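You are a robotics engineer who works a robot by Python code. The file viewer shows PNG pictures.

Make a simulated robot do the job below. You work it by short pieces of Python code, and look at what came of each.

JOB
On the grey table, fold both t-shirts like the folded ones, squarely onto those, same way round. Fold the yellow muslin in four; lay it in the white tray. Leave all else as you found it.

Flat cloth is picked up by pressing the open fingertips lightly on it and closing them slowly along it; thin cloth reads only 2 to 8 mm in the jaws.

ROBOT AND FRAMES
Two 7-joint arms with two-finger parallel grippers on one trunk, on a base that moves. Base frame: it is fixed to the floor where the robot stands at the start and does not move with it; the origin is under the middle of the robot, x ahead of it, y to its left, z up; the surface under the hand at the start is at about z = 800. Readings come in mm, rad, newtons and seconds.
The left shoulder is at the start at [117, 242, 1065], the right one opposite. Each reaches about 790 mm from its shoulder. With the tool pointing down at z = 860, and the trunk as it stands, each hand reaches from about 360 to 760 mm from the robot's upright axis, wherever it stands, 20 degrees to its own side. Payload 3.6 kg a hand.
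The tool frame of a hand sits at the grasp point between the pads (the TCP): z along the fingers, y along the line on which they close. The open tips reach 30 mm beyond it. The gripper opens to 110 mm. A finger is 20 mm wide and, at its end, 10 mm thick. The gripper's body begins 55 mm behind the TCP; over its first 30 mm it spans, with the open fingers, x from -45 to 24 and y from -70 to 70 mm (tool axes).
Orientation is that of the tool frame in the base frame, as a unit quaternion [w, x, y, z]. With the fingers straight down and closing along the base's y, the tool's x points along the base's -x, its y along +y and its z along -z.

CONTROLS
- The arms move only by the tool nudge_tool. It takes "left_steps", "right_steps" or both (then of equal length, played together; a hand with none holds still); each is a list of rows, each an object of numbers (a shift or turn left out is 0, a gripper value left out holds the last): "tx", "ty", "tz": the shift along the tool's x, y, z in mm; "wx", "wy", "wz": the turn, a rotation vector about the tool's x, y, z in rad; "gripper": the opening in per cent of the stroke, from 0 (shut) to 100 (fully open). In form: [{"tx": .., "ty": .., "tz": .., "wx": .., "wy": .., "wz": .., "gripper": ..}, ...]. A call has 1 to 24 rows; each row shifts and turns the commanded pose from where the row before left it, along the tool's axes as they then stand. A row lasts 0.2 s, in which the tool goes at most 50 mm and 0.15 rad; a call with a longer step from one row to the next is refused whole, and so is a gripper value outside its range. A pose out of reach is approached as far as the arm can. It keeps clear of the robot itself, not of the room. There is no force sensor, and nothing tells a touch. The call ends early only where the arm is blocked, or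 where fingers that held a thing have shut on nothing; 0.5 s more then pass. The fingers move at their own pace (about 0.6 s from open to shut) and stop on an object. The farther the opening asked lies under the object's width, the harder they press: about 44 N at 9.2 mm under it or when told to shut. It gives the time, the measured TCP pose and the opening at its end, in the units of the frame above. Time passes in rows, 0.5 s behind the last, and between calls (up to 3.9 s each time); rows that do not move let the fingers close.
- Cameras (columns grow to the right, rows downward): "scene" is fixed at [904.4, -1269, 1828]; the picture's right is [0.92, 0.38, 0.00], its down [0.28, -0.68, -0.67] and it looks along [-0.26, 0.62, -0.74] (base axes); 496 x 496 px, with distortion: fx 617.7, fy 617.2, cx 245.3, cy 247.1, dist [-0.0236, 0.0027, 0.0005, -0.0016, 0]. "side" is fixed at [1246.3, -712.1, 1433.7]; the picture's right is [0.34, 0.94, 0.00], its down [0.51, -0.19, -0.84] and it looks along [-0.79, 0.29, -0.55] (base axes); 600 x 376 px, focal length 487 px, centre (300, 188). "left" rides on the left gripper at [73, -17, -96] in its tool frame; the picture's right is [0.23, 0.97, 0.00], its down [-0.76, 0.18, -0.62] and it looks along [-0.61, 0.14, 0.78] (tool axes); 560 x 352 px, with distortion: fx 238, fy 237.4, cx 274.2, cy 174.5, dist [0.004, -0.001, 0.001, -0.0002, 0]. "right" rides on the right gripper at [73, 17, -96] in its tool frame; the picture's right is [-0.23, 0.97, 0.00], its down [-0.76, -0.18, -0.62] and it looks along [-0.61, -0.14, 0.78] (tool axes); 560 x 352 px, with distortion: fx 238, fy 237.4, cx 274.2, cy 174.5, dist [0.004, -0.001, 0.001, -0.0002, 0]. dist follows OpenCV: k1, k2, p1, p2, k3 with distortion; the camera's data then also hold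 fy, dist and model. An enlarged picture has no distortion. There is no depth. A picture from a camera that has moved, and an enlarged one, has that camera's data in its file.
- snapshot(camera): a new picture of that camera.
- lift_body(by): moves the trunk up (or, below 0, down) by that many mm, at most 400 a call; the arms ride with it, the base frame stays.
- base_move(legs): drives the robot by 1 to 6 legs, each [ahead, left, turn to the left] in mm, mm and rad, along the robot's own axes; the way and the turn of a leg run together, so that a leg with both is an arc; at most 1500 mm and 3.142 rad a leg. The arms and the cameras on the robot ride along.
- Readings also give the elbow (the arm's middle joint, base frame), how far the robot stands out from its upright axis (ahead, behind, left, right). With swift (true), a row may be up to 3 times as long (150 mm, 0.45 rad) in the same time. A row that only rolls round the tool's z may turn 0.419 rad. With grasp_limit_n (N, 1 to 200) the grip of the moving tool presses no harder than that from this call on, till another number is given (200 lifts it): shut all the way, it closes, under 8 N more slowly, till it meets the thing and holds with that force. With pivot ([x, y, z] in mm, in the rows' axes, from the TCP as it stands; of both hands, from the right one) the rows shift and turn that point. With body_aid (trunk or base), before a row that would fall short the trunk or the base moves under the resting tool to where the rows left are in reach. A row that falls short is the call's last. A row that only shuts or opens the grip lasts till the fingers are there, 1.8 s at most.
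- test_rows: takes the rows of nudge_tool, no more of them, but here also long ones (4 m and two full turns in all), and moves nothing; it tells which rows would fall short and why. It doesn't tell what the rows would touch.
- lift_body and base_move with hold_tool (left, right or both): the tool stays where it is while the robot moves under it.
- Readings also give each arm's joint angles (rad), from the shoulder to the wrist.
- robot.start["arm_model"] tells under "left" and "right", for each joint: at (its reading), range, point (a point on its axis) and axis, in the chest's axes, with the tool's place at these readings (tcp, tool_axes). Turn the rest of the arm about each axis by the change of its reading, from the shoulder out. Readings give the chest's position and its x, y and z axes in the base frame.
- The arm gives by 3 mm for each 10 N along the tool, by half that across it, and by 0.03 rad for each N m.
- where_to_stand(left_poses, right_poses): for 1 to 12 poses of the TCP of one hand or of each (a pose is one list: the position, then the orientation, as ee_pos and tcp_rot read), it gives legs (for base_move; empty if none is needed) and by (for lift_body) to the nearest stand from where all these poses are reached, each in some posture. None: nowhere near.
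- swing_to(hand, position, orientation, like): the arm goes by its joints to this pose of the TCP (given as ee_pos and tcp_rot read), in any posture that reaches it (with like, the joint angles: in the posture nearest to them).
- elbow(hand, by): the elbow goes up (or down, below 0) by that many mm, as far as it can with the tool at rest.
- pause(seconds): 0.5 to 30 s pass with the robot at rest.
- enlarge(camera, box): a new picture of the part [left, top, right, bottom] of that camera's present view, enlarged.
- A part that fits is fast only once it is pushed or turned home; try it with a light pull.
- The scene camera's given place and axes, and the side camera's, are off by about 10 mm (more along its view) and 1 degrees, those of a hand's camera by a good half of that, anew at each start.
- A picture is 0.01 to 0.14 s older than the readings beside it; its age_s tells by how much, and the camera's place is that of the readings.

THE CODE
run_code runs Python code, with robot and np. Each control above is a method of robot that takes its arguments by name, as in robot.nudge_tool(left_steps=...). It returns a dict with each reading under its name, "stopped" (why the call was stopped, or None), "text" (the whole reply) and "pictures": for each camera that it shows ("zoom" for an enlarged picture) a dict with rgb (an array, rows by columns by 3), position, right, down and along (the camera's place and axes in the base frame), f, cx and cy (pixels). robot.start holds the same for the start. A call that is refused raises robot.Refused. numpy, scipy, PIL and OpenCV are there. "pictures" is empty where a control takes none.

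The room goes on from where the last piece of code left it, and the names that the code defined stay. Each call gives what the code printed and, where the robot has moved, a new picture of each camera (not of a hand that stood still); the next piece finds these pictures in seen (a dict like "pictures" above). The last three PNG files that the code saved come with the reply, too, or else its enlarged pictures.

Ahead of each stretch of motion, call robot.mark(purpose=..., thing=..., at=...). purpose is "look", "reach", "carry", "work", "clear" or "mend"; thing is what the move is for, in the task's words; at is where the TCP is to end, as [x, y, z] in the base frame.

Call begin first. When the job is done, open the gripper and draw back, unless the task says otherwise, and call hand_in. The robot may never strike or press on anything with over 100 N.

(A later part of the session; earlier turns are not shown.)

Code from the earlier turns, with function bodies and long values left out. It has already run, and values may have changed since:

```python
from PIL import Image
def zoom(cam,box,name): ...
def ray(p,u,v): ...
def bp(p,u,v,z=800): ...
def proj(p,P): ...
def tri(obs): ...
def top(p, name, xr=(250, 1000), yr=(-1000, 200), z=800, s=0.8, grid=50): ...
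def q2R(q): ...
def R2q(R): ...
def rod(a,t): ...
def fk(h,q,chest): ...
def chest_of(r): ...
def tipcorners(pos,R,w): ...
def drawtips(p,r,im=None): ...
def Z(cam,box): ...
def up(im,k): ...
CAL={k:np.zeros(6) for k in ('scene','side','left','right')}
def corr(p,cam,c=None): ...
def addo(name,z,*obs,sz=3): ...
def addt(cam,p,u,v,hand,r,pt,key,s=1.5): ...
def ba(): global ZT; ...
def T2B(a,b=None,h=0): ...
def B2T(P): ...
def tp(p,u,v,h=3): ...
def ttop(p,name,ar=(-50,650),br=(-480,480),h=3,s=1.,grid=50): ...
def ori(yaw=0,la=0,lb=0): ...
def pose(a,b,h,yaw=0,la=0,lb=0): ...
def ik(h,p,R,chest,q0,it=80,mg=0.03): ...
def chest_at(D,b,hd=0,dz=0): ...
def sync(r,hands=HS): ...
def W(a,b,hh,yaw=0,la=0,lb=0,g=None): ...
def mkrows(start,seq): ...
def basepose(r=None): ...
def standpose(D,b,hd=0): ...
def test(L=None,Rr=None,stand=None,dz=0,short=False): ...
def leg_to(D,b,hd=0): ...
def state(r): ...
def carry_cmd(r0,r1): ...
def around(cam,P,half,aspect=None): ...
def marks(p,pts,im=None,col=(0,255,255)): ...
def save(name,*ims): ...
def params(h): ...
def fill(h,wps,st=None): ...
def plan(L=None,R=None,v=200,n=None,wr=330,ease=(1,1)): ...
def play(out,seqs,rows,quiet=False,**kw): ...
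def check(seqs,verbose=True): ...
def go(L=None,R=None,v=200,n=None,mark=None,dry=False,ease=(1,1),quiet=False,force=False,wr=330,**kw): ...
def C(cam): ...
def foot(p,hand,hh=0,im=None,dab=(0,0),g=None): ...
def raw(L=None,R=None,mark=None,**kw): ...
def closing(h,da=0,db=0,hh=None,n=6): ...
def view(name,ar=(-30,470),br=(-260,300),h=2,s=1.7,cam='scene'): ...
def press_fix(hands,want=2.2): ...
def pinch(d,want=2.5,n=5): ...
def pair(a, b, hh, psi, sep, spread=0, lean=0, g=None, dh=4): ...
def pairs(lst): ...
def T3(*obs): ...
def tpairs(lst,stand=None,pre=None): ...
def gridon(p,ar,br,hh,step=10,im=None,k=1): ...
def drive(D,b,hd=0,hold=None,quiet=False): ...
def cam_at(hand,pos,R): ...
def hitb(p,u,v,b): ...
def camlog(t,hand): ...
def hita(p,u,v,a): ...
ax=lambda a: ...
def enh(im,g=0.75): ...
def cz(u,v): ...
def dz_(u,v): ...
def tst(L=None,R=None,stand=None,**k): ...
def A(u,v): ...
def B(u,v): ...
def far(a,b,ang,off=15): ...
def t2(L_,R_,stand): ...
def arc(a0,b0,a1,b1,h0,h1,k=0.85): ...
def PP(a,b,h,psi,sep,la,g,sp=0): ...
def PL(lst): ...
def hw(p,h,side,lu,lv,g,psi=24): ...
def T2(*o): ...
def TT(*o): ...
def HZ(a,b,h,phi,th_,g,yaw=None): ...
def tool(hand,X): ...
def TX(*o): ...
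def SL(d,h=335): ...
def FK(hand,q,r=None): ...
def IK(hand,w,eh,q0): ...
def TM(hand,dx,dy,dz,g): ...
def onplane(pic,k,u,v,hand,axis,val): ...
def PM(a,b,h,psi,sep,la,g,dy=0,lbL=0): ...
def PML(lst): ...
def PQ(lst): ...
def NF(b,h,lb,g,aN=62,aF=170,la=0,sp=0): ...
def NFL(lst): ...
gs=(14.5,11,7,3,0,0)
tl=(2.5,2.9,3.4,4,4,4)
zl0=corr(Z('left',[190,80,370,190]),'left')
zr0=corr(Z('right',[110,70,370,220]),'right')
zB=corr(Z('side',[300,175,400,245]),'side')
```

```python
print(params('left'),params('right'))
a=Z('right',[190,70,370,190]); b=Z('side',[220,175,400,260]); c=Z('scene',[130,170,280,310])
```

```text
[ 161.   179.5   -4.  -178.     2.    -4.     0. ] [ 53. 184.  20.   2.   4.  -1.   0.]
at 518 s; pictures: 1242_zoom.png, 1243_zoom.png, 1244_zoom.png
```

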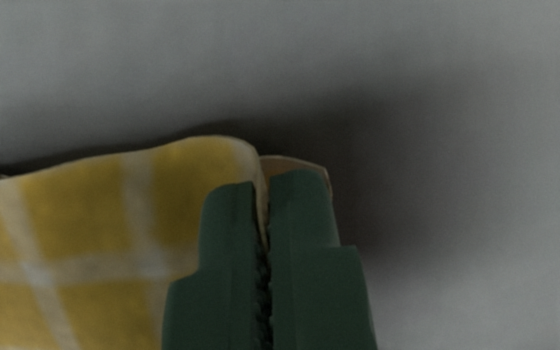

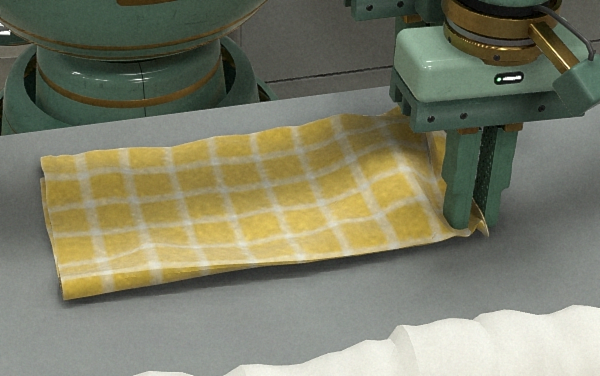

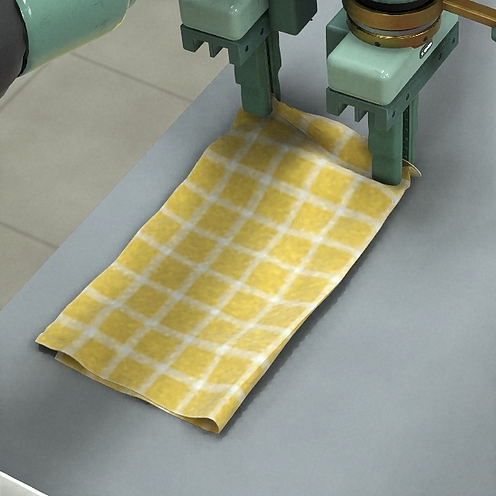

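```python
pr=robot.snapshot(camera='right')['pictures']['right']; pl=robot.snapshot(camera='left')['pictures']['left']
ps=robot.snapshot(camera='scene')['pictures']['scene']; pd=robot.snapshot(camera='side')['pictures']['side']
save('z1',pr['rgb'],pl['rgb']); save('z2',ps['rgb'],pd['rgb'])
```

```text
at 518 s; pictures: z1.png, z2.png
```

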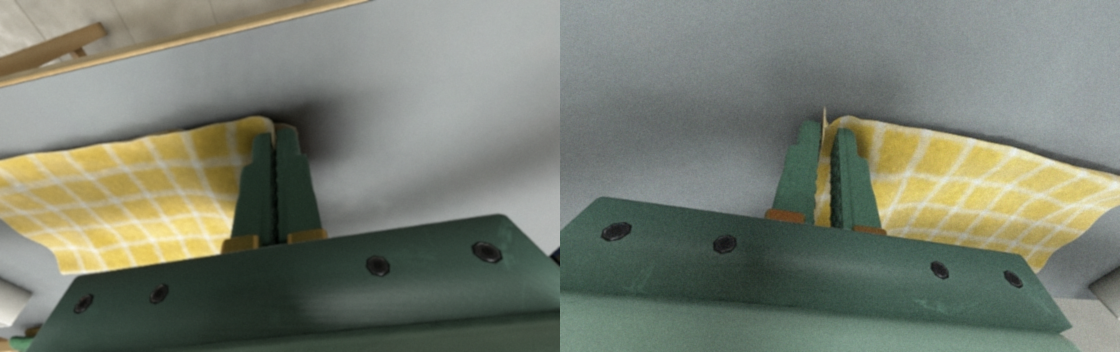

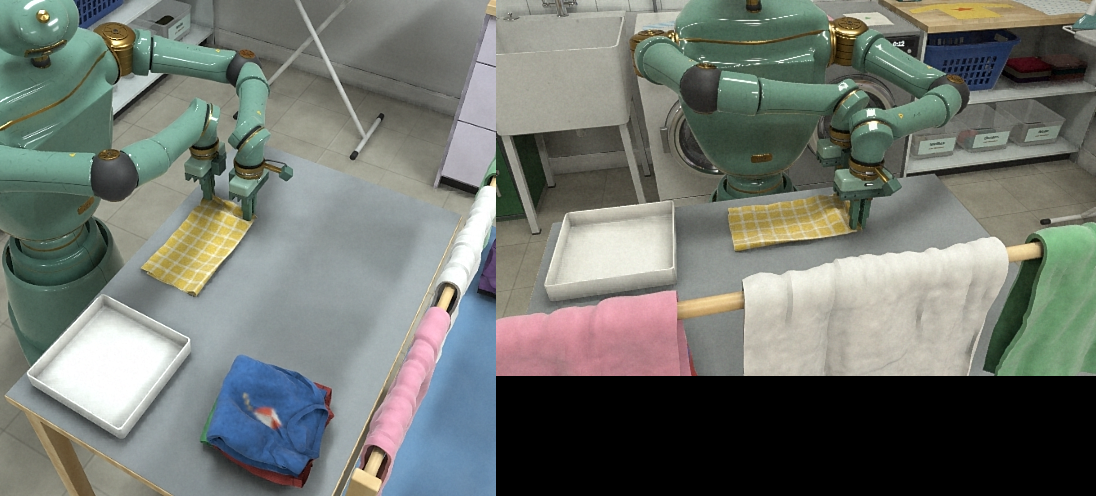

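```python
a=Z('scene',[190,170,273,253]); b=Z('side',[310,180,410,243]); c=Z('right',[235,95,335,158]); d=Z('left',[220,85,330,155])
save('z1',enh(a['rgb']),enh(b['rgb'])); save('z2',enh(c['rgb'],.6),enh(d['rgb']))
```

```text
at 518 s; pictures: z1.png, z2.png
```

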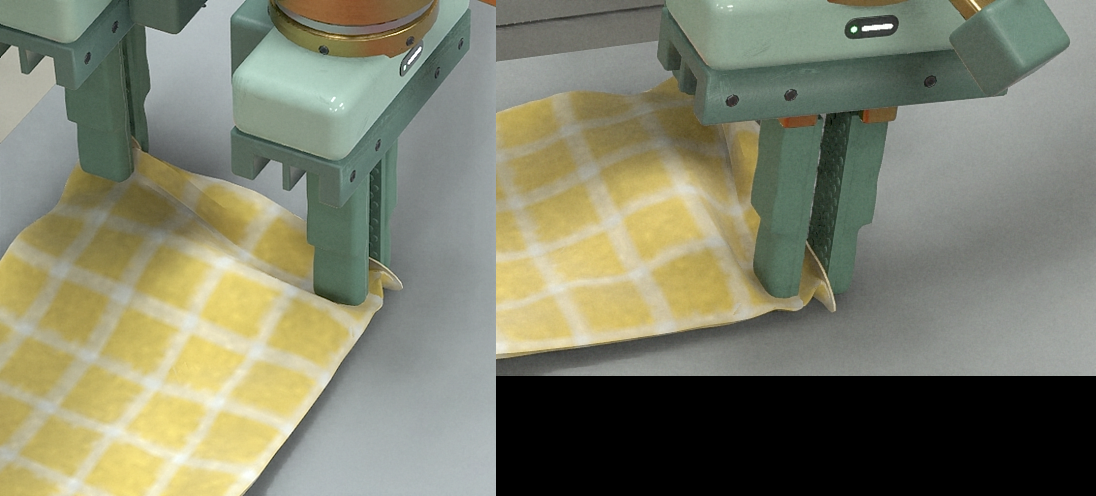

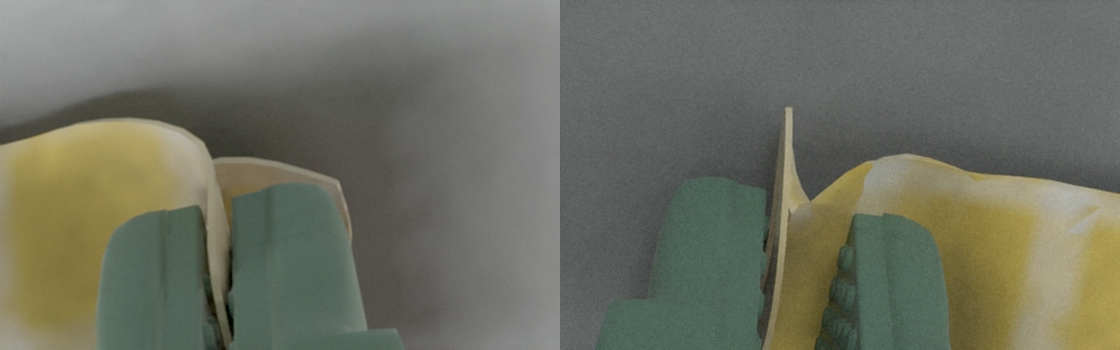

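```python
cc=corr(c,'right'); aa=corr(a,'scene'); bb=corr(b,'side')
print(c['rgb'].shape,a['rgb'].shape,b['rgb'].shape)
for nm,(u,v) in dict(botcorner=(338,180),botnear=(215,158),botedge=(352,240),topcorner=(205,140),top2=(130,120)).items():
    print(nm,[tp(cc,u,v,h).tolist() for h in (3,8,13,18)])
for (u,v) in ((160,160),(200,175),(250,188),(280,205),(305,222)):
    print((u,v),[tp(aa,u,v,h).tolist() for h in (1,8,15)])
print(CAL.keys())
```

```text
(350, 560, 3) (496, 496, 3) (376, 600, 3)
botcorner [[53.2, 195.4, 3.0], [50.1, 195.4, 8.0], [47.1, 195.5, 13.0], [44.0, 195.6, 18.0]]
botnear [[47.8, 182.2, 3.0], [44.9, 182.8, 8.0], [42.1, 183.4, 13.0], [39.2, 184.0, 18.0]]
botedge [[61.5, 195.9, 3.0], [58.1, 196.0, 8.0], [54.8, 196.0, 13.0], [51.4, 196.1, 18.0]]
topcorner [[45.4, 181.6, 3.0], [42.6, 182.2, 8.0], [39.9, 182.8, 13.0], [37.1, 183.4, 18.0]]
top2 [[41.4, 174.0, 3.0], [38.8, 174.9, 8.0], [36.2, 175.8, 13.0], [33.6, 176.7, 18.0]]
(160, 160) [[63.4, 205.3, 1.0], [67.5, 198.9, 8.0], [71.5, 192.6, 15.0]]
(200, 175) [[82.2, 205.7, 1.0], [86.1, 199.4, 8.0], [90.0, 193.1, 15.0]]
(250, 188) [[103.7, 209.2, 1.0], [107.5, 202.9, 8.0], [111.3, 196.5, 15.0]]
(280, 205) [[119.2, 206.7, 1.0], [122.9, 200.3, 8.0], [126.6, 194.0, 15.0]]
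(305, 222) [[132.9, 203.1, 1.0], [136.5, 196.8, 8.0], [140.1, 190.5, 15.0]]
dict_keys(['scene', 'side', 'left', 'right'])
at 518 s; pictures: none, as the robot has not moved
```

```python
go(R=[(54,187,21,2,4,-1.2,26),(56,190,17,2,4,-1.2,50),(57,190,7,2,4,-1.2,50),(57,190,1.0,2,4,-1.2,50)],v=70,mark=('mend','yellow muslin: both layers at the near corner','right'))
a=Z('scene',[190,170,273,253]); c=Z('right',[190,70,370,183])
save('z1',enh(a['rgb']),enh(c['rgb'],.6))
```

```text
6 rows
t=519.1 base D=380 b=43 hd=-0.2 chest z=1072
 left tip [162.1 180.4  -0.3] err [0.9 0.7 3.7] rot 0.008 grip 8.4 elbow [  3. 441. 209.] q [ 1.61  0.62 -1.41  1.75  1.98 -1.88 -1.38]
 right tip [ 56.4 189.6   3.2] err [-0.5 -0.3  2.2] rot 0.005 grip 49.6 elbow [ 29. -89. 278.] q [ 1.9  -0.27 -1.78  1.38  2.11 -1.67  2.11]
at 519 s; pictures: scene, right, side, z1.png
```

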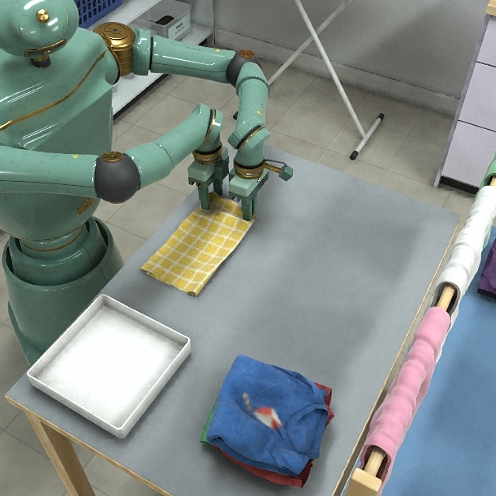

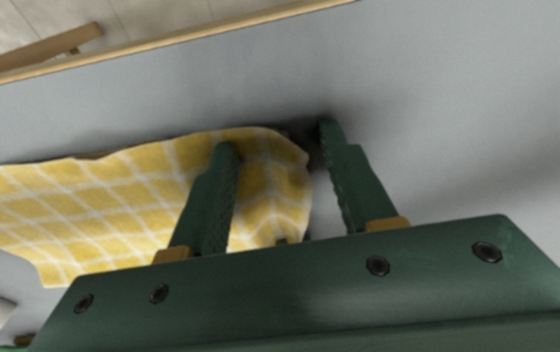

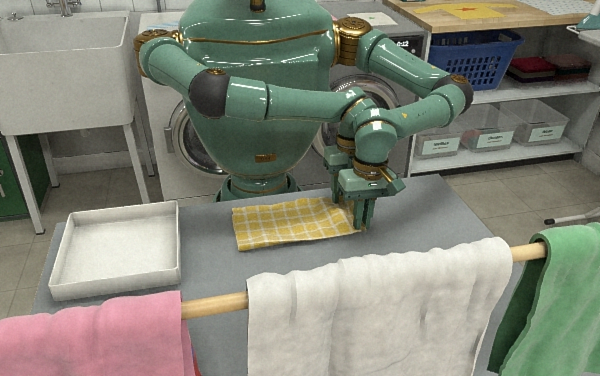

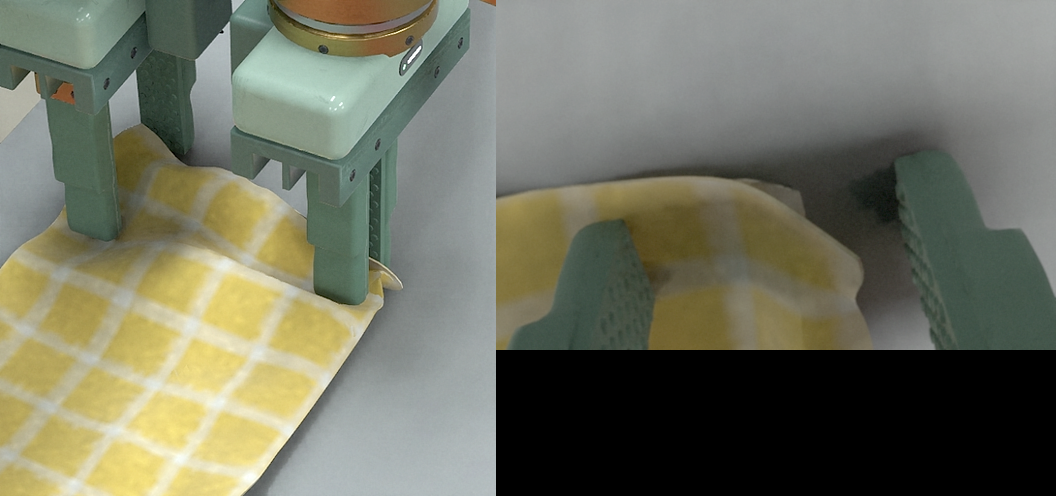

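```python
c=Z('right',[225,100,335,169]); cc=corr(c,'right'); a=Z('scene',[195,180,245,230]); d=Z('side',[320,190,390,234])
save('z1',enh(c['rgb'],.5),enh(a['rgb'])); save('z2',enh(d['rgb']))
```

```text
at 519 s; pictures: z1.png, z2.png
```

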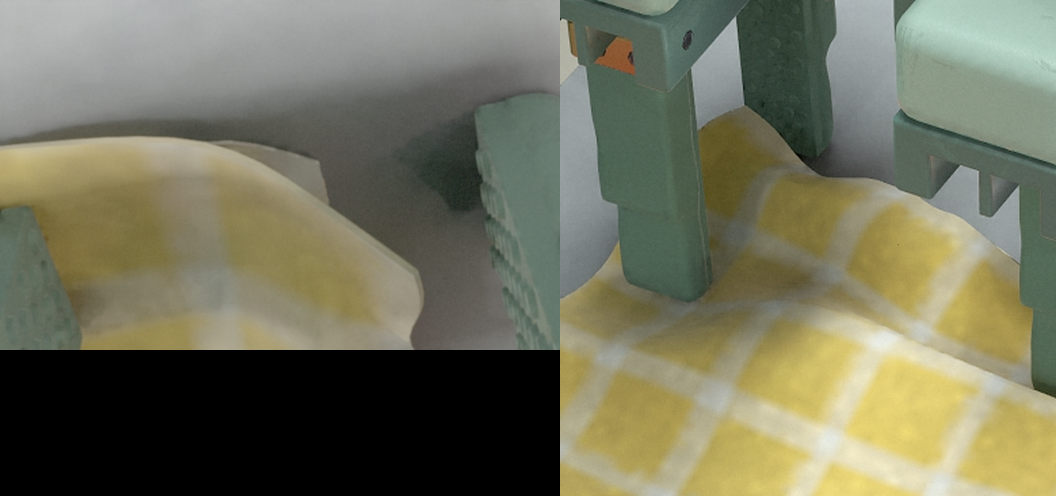

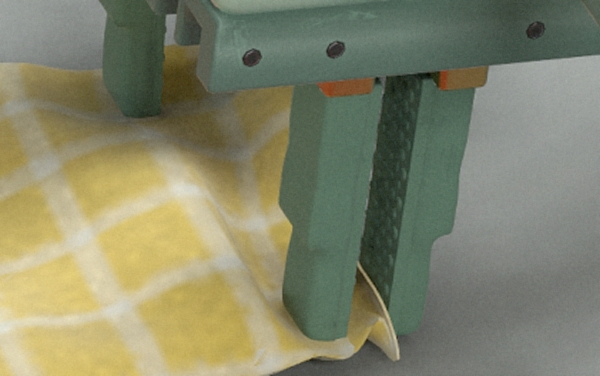

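```python
aa=corr(a,'scene')
for nm,(u,v) in dict(botcorner=(320,160),botedge=(328,205),botnear=(215,142),topcorner=(417,270),topmid=(210,142),outerpad=(476,108),outerpad2=(480,200)).items():
    print(nm,[tp(cc,u,v,h).tolist() for h in (3,8,13,18,25)])
print(TT((cc,1,417,270),(aa,1,745-560,106)))
```

```text
botcorner [[49.1, 197.1, 3.0], [45.9, 197.4, 8.0], [42.8, 197.7, 13.0], [39.6, 198.0, 18.0], [35.2, 198.4, 25.0]]
botedge [[55.1, 197.1, 3.0], [51.7, 197.4, 8.0], [48.3, 197.7, 13.0], [44.9, 198.0, 18.0], [40.1, 198.4, 25.0]]
botnear [[44.7, 186.2, 3.0], [41.7, 187.0, 8.0], [38.8, 187.8, 13.0], [35.8, 188.5, 18.0], [31.7, 189.6, 25.0]]
topcorner [[66.2, 206.0, 3.0], [62.3, 206.0, 8.0], [58.4, 205.9, 13.0], [54.5, 205.8, 18.0], [49.0, 205.7, 25.0]]
topmid [[44.6, 185.7, 3.0], [41.6, 186.5, 8.0], [38.7, 187.3, 13.0], [35.7, 188.1, 18.0], [31.6, 189.2, 25.0]]
outerpad [[45.8, 214.3, 3.0], [42.8, 213.9, 8.0], [39.8, 213.4, 13.0], [36.8, 213.0, 18.0], [32.6, 212.3, 25.0]]
outerpad2 [[57.6, 214.0, 3.0], [54.1, 213.6, 8.0], [50.6, 213.1, 13.0], [47.0, 212.7, 18.0], [42.1, 212.1, 25.0]]
(array([ 55., 206.,  17.]), [[-1.7, -1.0], [0.7, -0.5]])
at 519 s; pictures: none, as the robot has not moved
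```

```python
go(R=[(57,188,8,2,4,-1.2,52),(57,183,8,2,4,-1.2,57),(57,182,0.5,2,4,-1.2,57)],v=50,mark=('mend','yellow muslin: both layers at the near corner','right'),quiet=True)
def closeR(gs,h=0.5):
    return [(57,153.5+g/2,h,2,4,lb,g) for g,lb in gs]
raw(R=closeR([(57,-1.2),(52,-1.2),(47,-1.3),(42,-1.4),(37,-1.6),(33,-1.8),(29,-2.0)]))
c=Z('right',[205,100,335,182]); a=Z('scene',[190,180,250,240])
save('z1',enh(c['rgb'],.5),enh(a['rgb']))
```

```text
7 rows
t=521.8 base D=380 b=43 hd=-0.2 chest z=1072
 left tip [162.  180.5  -0.3] err [0.9 0.8 3.7] rot 0.008 grip 8.4 elbow [  3. 441. 209.] q [ 1.61  0.62 -1.41  1.75  1.98 -1.88 -1.39]
 right tip [ 56.1 169.4   3.1] err [-0.9  1.3  2.6] rot 0.006 grip 28.8 elbow [  35. -107.  282.] q [ 1.92 -0.21 -1.78  1.47  2.1  -1.66  2.13]
at 522 s; pictures: scene, right, side, z1.png
```

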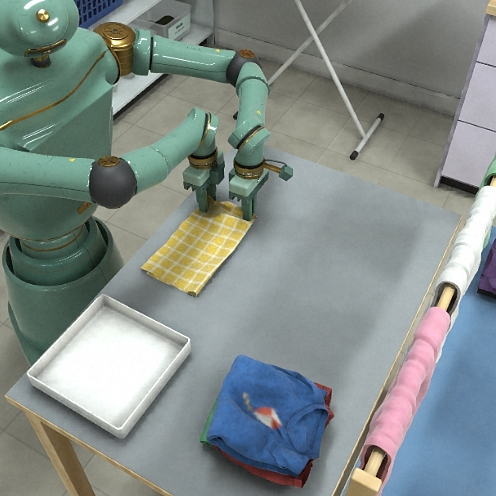

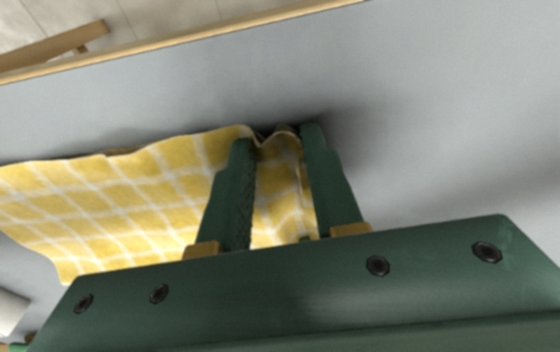

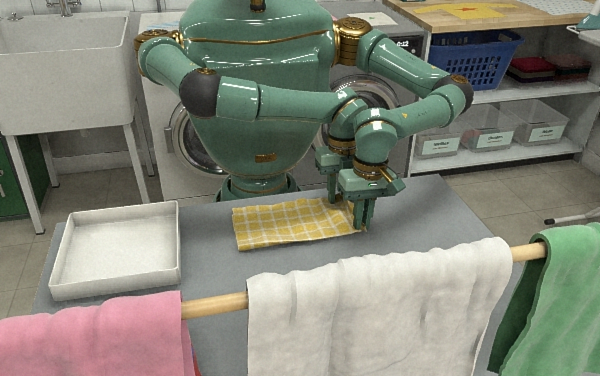

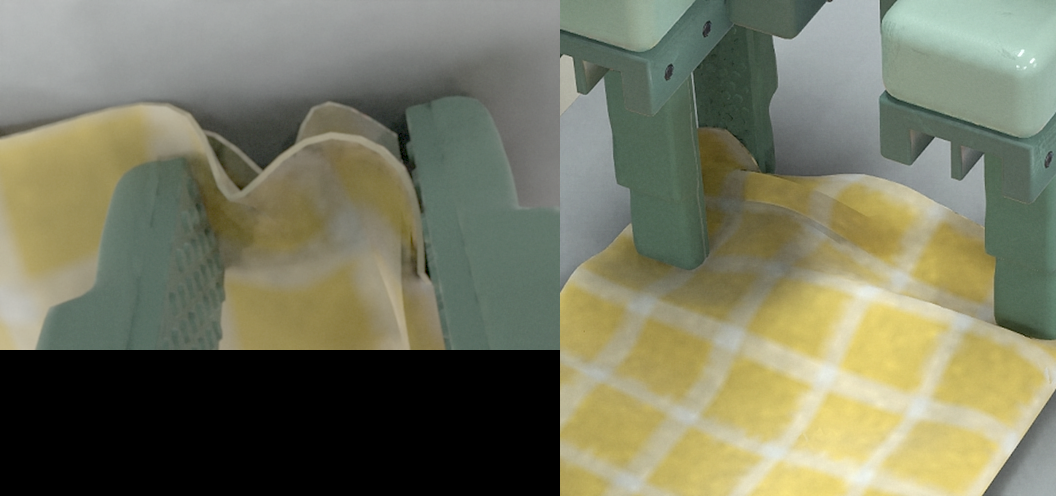

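```python
raw(R=[(57,153.5+g/2,h,2,4,lb,g) for g,lb,h in [(24,-2.2,.6),(19,-2.5,.8),(14,-2.8,1.2),(9,-3,1.6)]]+[(57,157,2,2,4,-3,0),(57,157,2,2,4,-3,0),(57,157,2,2,4,-3,0)])
c=Z('right',[215,100,335,175]); a=Z('scene',[180,170,270,260])
save('z1',enh(c['rgb'],.5),enh(a['rgb']))
```

```text
7 rows
t=523.3 base D=380 b=43 hd=-0.2 chest z=1072
 left tip [162.1 180.2  -0.3] err [0.9 0.6 3.7] rot 0.007 grip 8.4 elbow [  3. 441. 209.] q [ 1.61  0.62 -1.41  1.76  1.98 -1.88 -1.39]
 right tip [ 56.  158.5   3.6] err [-0.9  1.4  1.6] rot 0.004 grip 2.4 elbow [  37. -114.  287.] q [ 1.93 -0.19 -1.79  1.5   2.12 -1.67  2.14]
at 523 s; pictures: scene, right, side, z1.png
```

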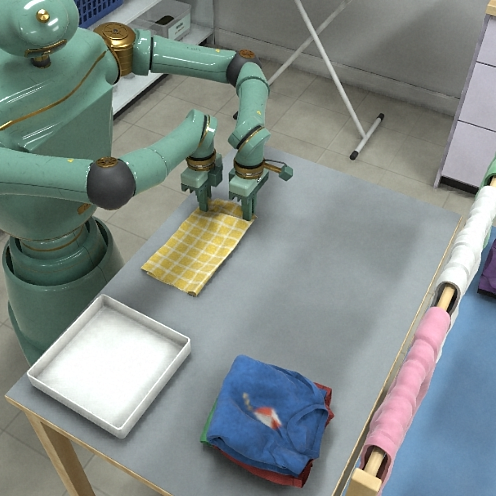

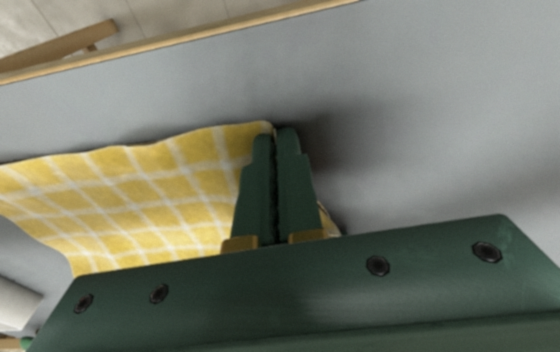

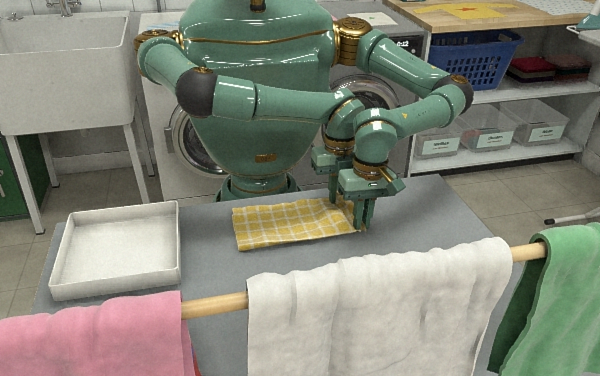

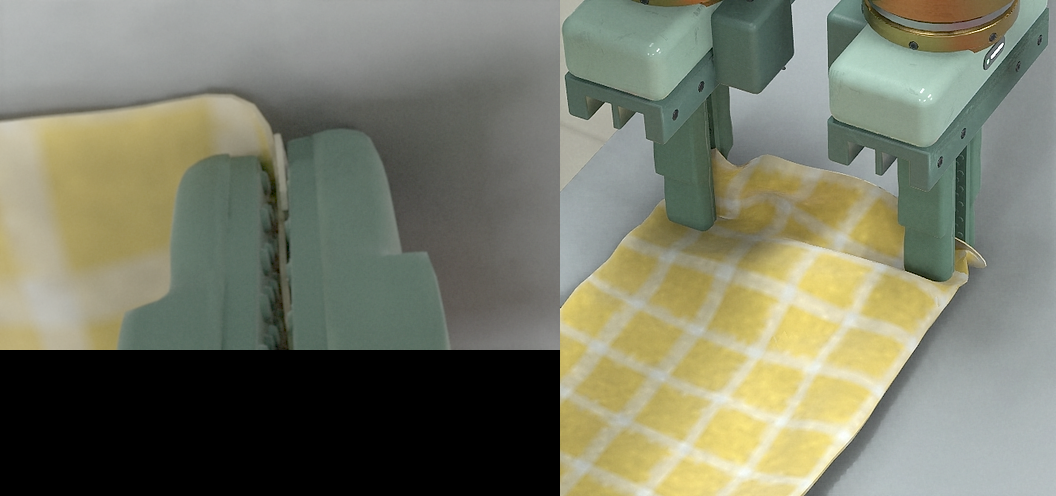

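```python
a=Z('scene',[130,170,280,320]); b=Z('side',[220,175,400,288]); aa=corr(a,'scene'); bb=corr(b,'side')
i1=ttop(aa,None,ar=(0,240),br=(-120,240),h=3,s=2.5,grid=20); i2=ttop(bb,None,ar=(0,240),br=(-120,240),h=3,s=2.5,grid=20)
Image.fromarray(i1).save('z1.png'); Image.fromarray(i2).save('z2.png')
```

```text
at 523 s; pictures: z1.png, z2.png
```

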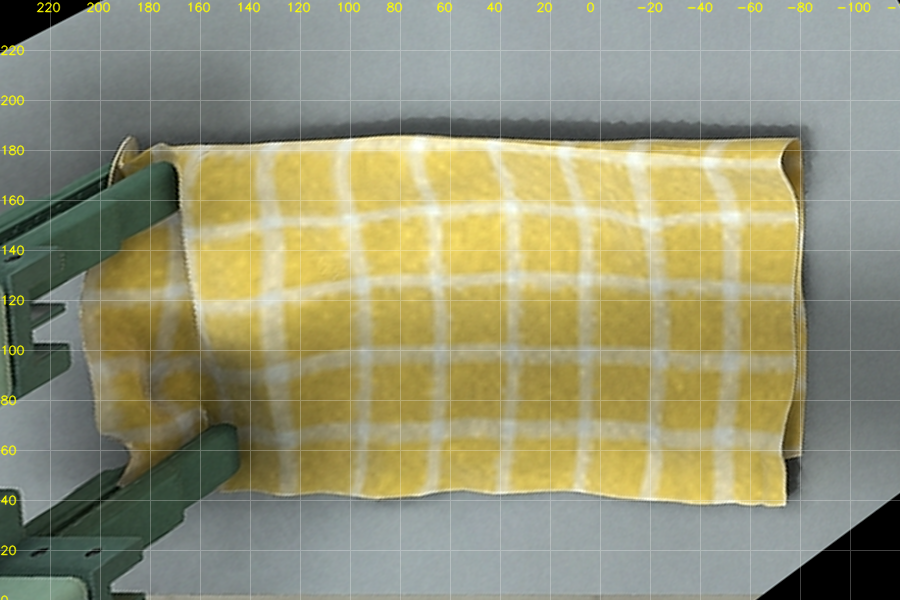

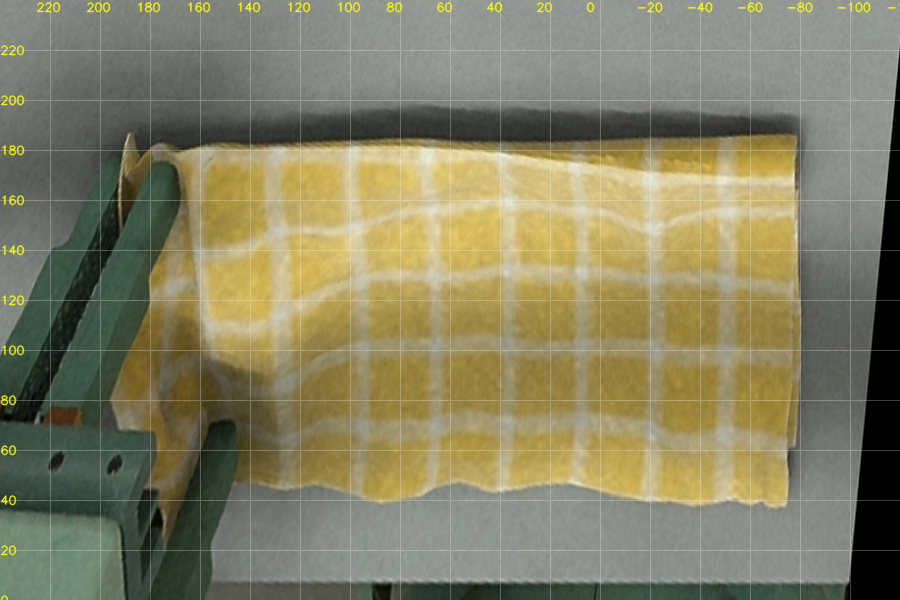

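```python
def ARC(s,f,lb,gL=0,gR=0,la=None):
    la=2+8*min(s,1.6)/1.6 if la is None else la
    return (161+1.5*s,179.5-113.5*s,113*f,-178-s,la,lb,gL),(56+.5*s,157.5-92.5*s,93*f+4.5,2-s,la+1,lb,gR)
pts=[ARC(.04,.10,-3),ARC(.18,.32,-1),ARC(.45,.62,2),ARC(.75,.86,5)]
go(L=[p[0] for p in pts],R=[p[1] for p in pts],v=90,mark=('work','yellow muslin: second fold','left'))
a=Z('scene',[130,140,290,300]); b=Z('side',[220,150,400,263]); 
save('z1',enh(a['rgb']),enh(b['rgb']))
```

```text
10 rows
t=525.8 base D=380 b=43 hd=-0.2 chest z=1071
 left tip [162.7  93.5  96.8] err [ 0.5 -1.  -0.4] rot 0.005 grip 2.0 elbow [ 43. 346. 296.] q [ 1.94  0.29 -1.54  1.62  2.25 -2.09 -1.09]
 right tip [56.  87.7 83.3] err [-0.4 -0.3 -1.2] rot 0.006 grip 2.4 elbow [  41. -218.  334.] q [ 2.07  0.15 -1.67  1.89  2.13 -1.65  2.2 ]
at 526 s; pictures: scene, right, left, side, z1.png
```

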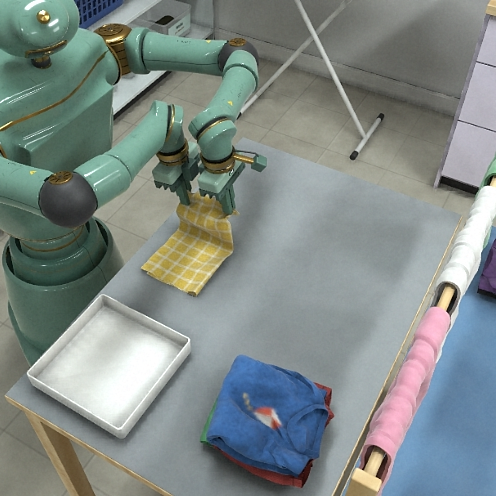

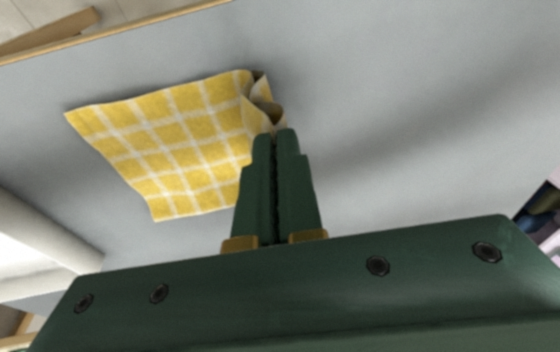

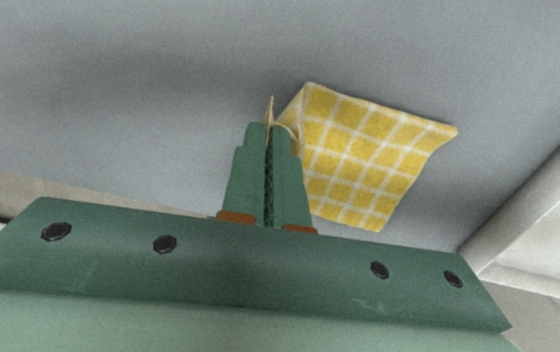

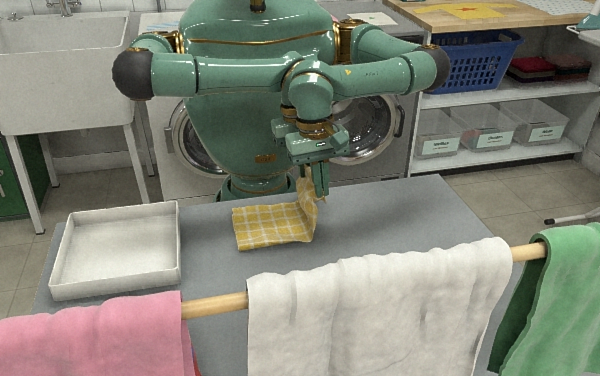

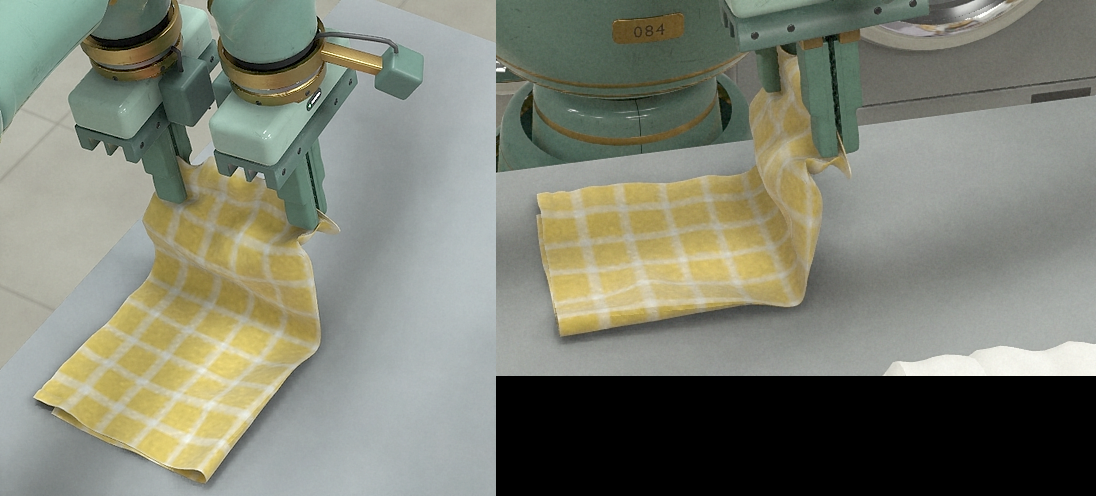

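```python
c=Z('right',[200,55,340,143]); d=Z('left',[220,70,360,158])
save('z1',enh(c['rgb'],.6),enh(d['rgb'],.8))
```

```text
at 526 s; pictures: z1.png
```

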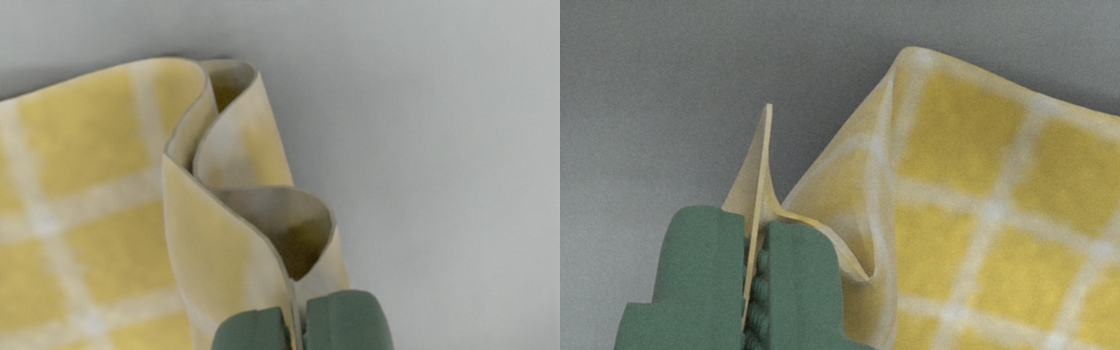

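```python
pts=[ARC(1.0,1.0,7),ARC(1.3,.92,9),ARC(1.6,.60,11),ARC(1.85,.28,12),ARC(2.0,.125,12)]
print(pts[-1])
go(L=[p[0] for p in pts],R=[p[1] for p in pts],v=100,mark=('work','yellow muslin: second fold','left'))
a=Z('scene',[120,180,260,320]); b=Z('side',[190,165,350,265]); c=Z('right',[180,70,380,196]); d=Z('left',[180,70,380,196])
save('z1',enh(a['rgb']),enh(b['rgb'])); save('z2',enh(c['rgb'],.6),enh(d['rgb'],.8))
```

```text
((164.0, -47.5, 14.125, -180.0, 10.0, 12, 0), (57.0, -27.5, 16.125, 0.0, 11.0, 12, 0))
12 rows
t=528.7 base D=380 b=43 hd=-0.2 chest z=1071
 left tip [164.9 -47.9  13.6] err [ 0.9 -0.4 -0.5] rot 0.003 grip 2.0 elbow [ 31. 179. 250.] q [ 1.79 -0.25 -1.65  1.09  2.02 -2.03 -1.12]
 right tip [ 56.8 -28.1  15.6] err [-0.3 -0.6 -0.5] rot 0.001 grip 2.4 elbow [   3. -361.  260.] q [ 1.83  0.63 -1.71  2.26  1.7  -1.51  2.12]
at 529 s; pictures: scene, right, left, side, z1.png, z2.png
```

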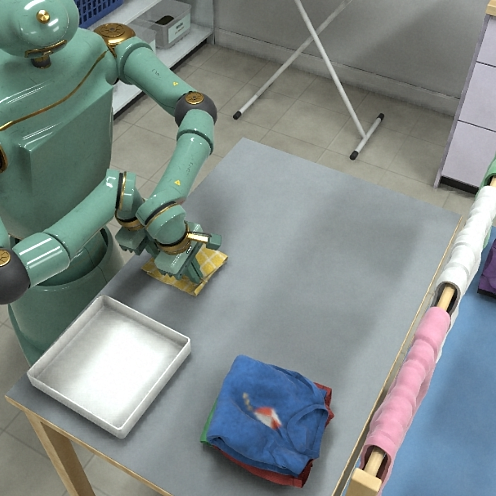

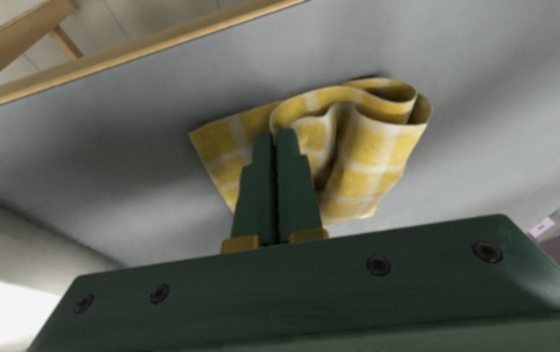

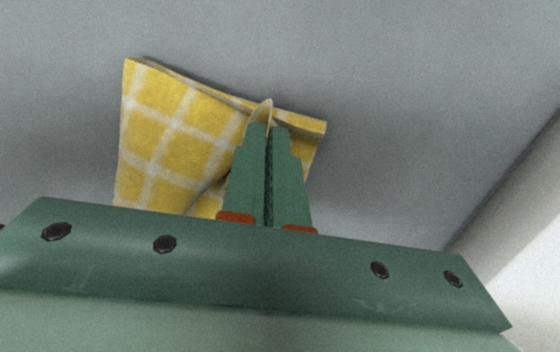

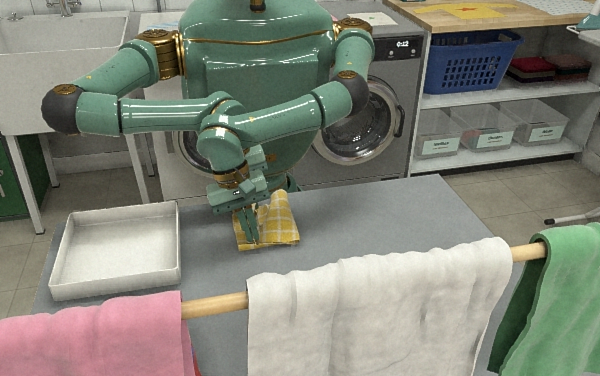

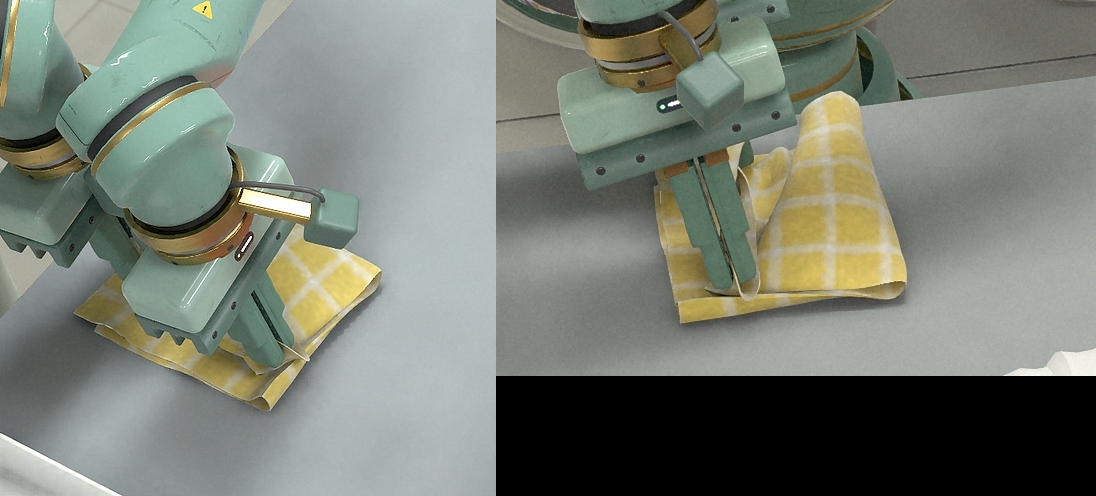

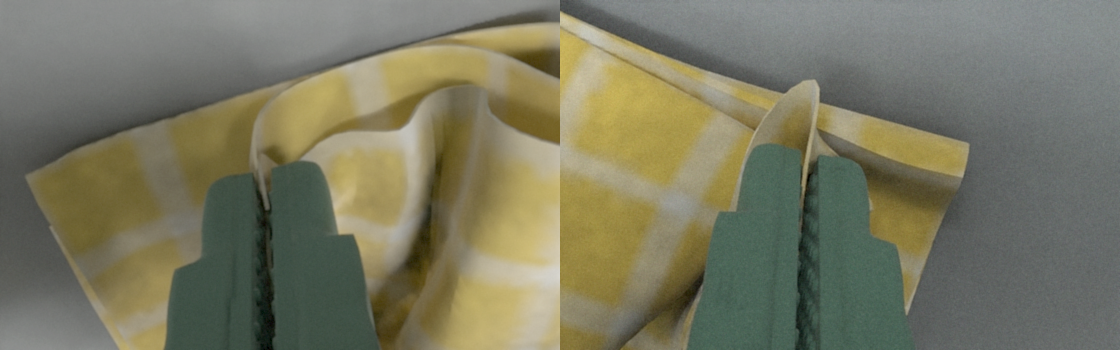

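```python
go(L=[(164,-58,14,-180,9,8,20),(164,-70,13,-180,8,3,44)],R=[(57,-42,17,0,10,8,28),(57,-59,16,0,9,3,62)],v=60,mark=('clear','yellow muslin: let go of the second fold','left'))
a=Z('scene',[120,200,260,340]); b=Z('side',[190,165,350,265]); c=Z('right',[190,70,470,246]); d=Z('left',[90,40,370,216])
save('z1',enh(a['rgb']),enh(b['rgb'])); save('z2',enh(c['rgb'],.6),enh(d['rgb'],.8))
```

```text
7 rows
t=530.4 base D=380 b=43 hd=-0.2 chest z=1071
 left tip [164.5 -70.2  12.7] err [ 0.4 -0.2 -0.3] rot 0.003 grip 44.0 elbow [ 35. 191. 240.] q [ 1.75 -0.21 -1.57  1.11  1.94 -1.91 -1.2 ]
 right tip [ 56.9 -59.6  14.8] err [-0.  -0.7 -1.2] rot 0.003 grip 62.4 elbow [   6. -356.  282.] q [ 1.92  0.62 -1.78  2.24  1.84 -1.63  2.13]
at 531 s; pictures: scene, right, left, side, z1.png, z2.png
```

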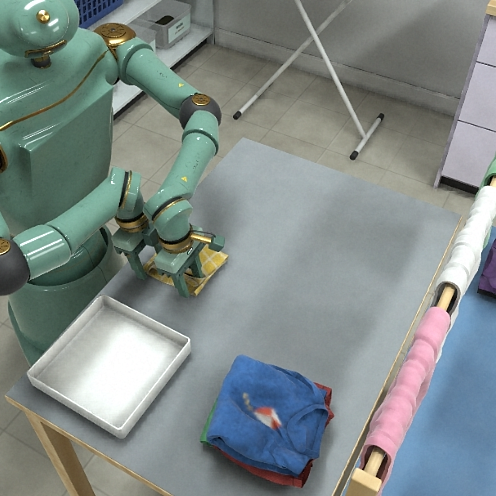

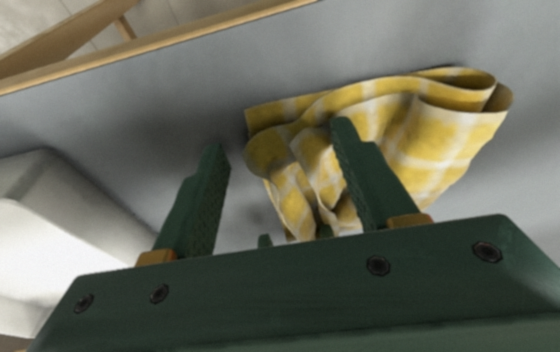

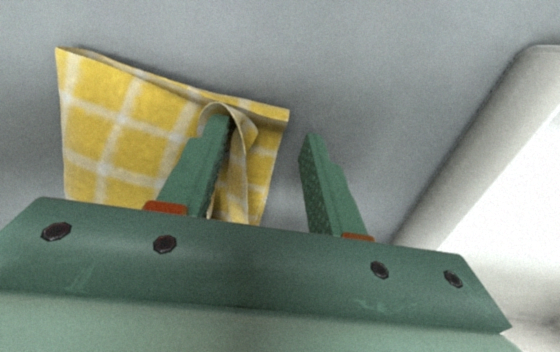

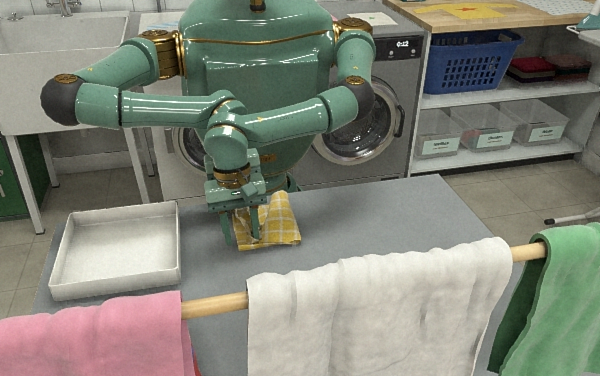

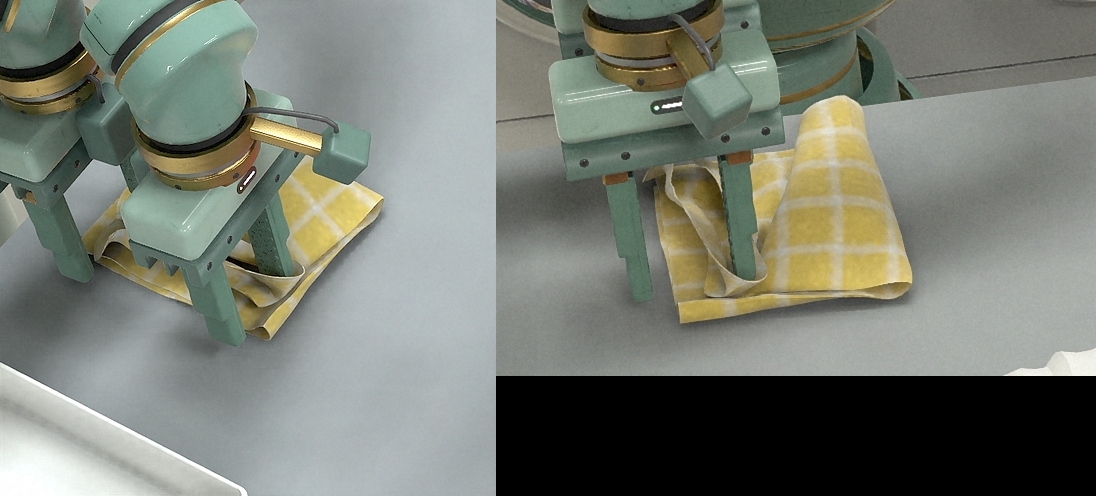

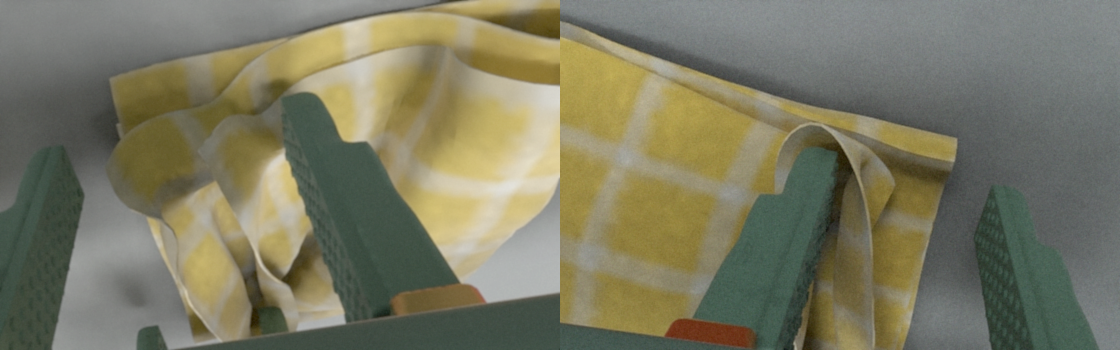

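```python
cc=corr(c,'right'); aa=corr(a,'scene'); bb=corr(b,'side'); dd=corr(d,'left')
for nm,(u,v) in dict(L2=(110,78),L3=(108,160),L4=(203,150),L4e=(258,260),L4dip=(445,45),finger=(295,95)).items():
    print(nm,[tp(cc,u,v,h).tolist() for h in (4,10,16,22,30)])
e=Z('right',[230,55,530,243]); f=Z('side',[225,180,315,255]); g=Z('scene',[135,235,235,305])
save('z1',enh(e['rgb'],.6),enh(f['rgb'])); save('z2',enh(g['rgb']))
```

```text
L2 [[35.8, -72.4, 4.0], [32.3, -71.3, 10.0], [28.9, -70.2, 16.0], [25.5, -69.1, 22.0], [21.0, -67.7, 30.0]]
L3 [[63.9, -82.1, 4.0], [59.1, -80.5, 10.0], [54.2, -78.9, 16.0], [49.4, -77.4, 22.0], [42.9, -75.3, 30.0]]
L4 [[68.9, -51.5, 4.0], [63.8, -51.5, 10.0], [58.6, -51.5, 16.0], [53.5, -51.5, 22.0], [46.7, -51.5, 30.0]]
L4e [[134.7, -39.0, 4.0], [126.3, -39.6, 10.0], [117.8, -40.2, 16.0], [109.4, -40.9, 22.0], [98.1, -41.7, 30.0]]
L4dip [[51.2, 21.3, 4.0], [47.0, 17.6, 10.0], [42.8, 13.9, 16.0], [38.6, 10.2, 22.0], [33.0, 5.3, 30.0]]
finger [[56.0, -21.3, 4.0], [51.6, -22.8, 10.0], [47.1, -24.4, 16.0], [42.7, -25.9, 22.0], [36.8, -27.9, 30.0]]
at 531 s; pictures: z1.png, z2.png
```

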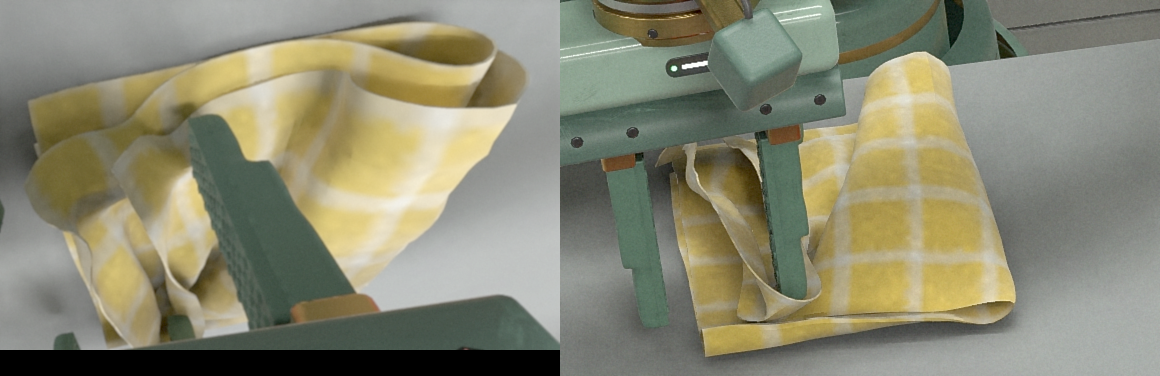

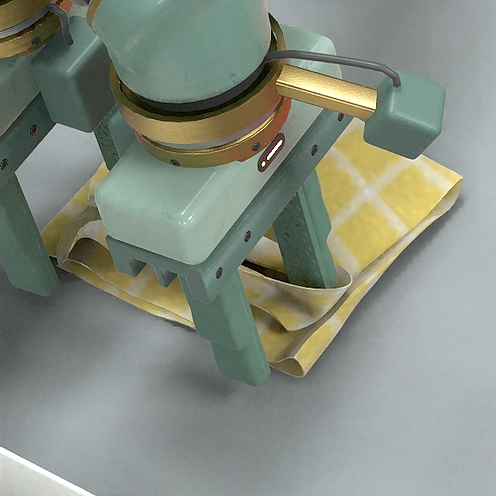

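```python
L_=[(164,-70.5,10,-180,8,0,43),(164,-81,8.5,-180,8,0,22),(164,-87,22,-180,8,0,20),(164,-80,70,-180,8,0,24)]
R_=[(57,-59.5,8,0,7,0,61),(55,-71.5,7.5,0,7,0,38),(55,-80,22,0,7,0,30),(56,-74,70,0,8,0,30)]
go(L=L_,R=R_,v=60,mark=('work','yellow muslin: smooth the folded end','right'))
a=Z('scene',[125,205,245,325]); b=Z('side',[205,175,335,256]); c=Z('right',[200,40,480,216]); d=Z('left',[90,40,370,216])
save('z1',enh(a['rgb']),enh(b['rgb'])); save('z2',enh(c['rgb'],.7),enh(d['rgb'],.9))
```

```text
11 rows
t=533.2 base D=380 b=43 hd=-0.2 chest z=1071
 left tip [164.4 -80.6  69.7] err [ 0.3 -0.7 -0.3] rot 0.004 grip 23.2 elbow [ 37. 192. 268.] q [ 1.84 -0.21 -1.49  1.12  2.04 -1.97 -1.17]
 right tip [ 55.8 -74.2  68.8] err [-0.3 -0.2 -1.2] rot 0.003 grip 31.2 elbow [  -2. -359.  327.] q [ 2.09  0.63 -1.76  2.24  2.08 -1.7   2.12]
at 533 s; pictures: scene, right, left, side, z1.png, z2.png
```

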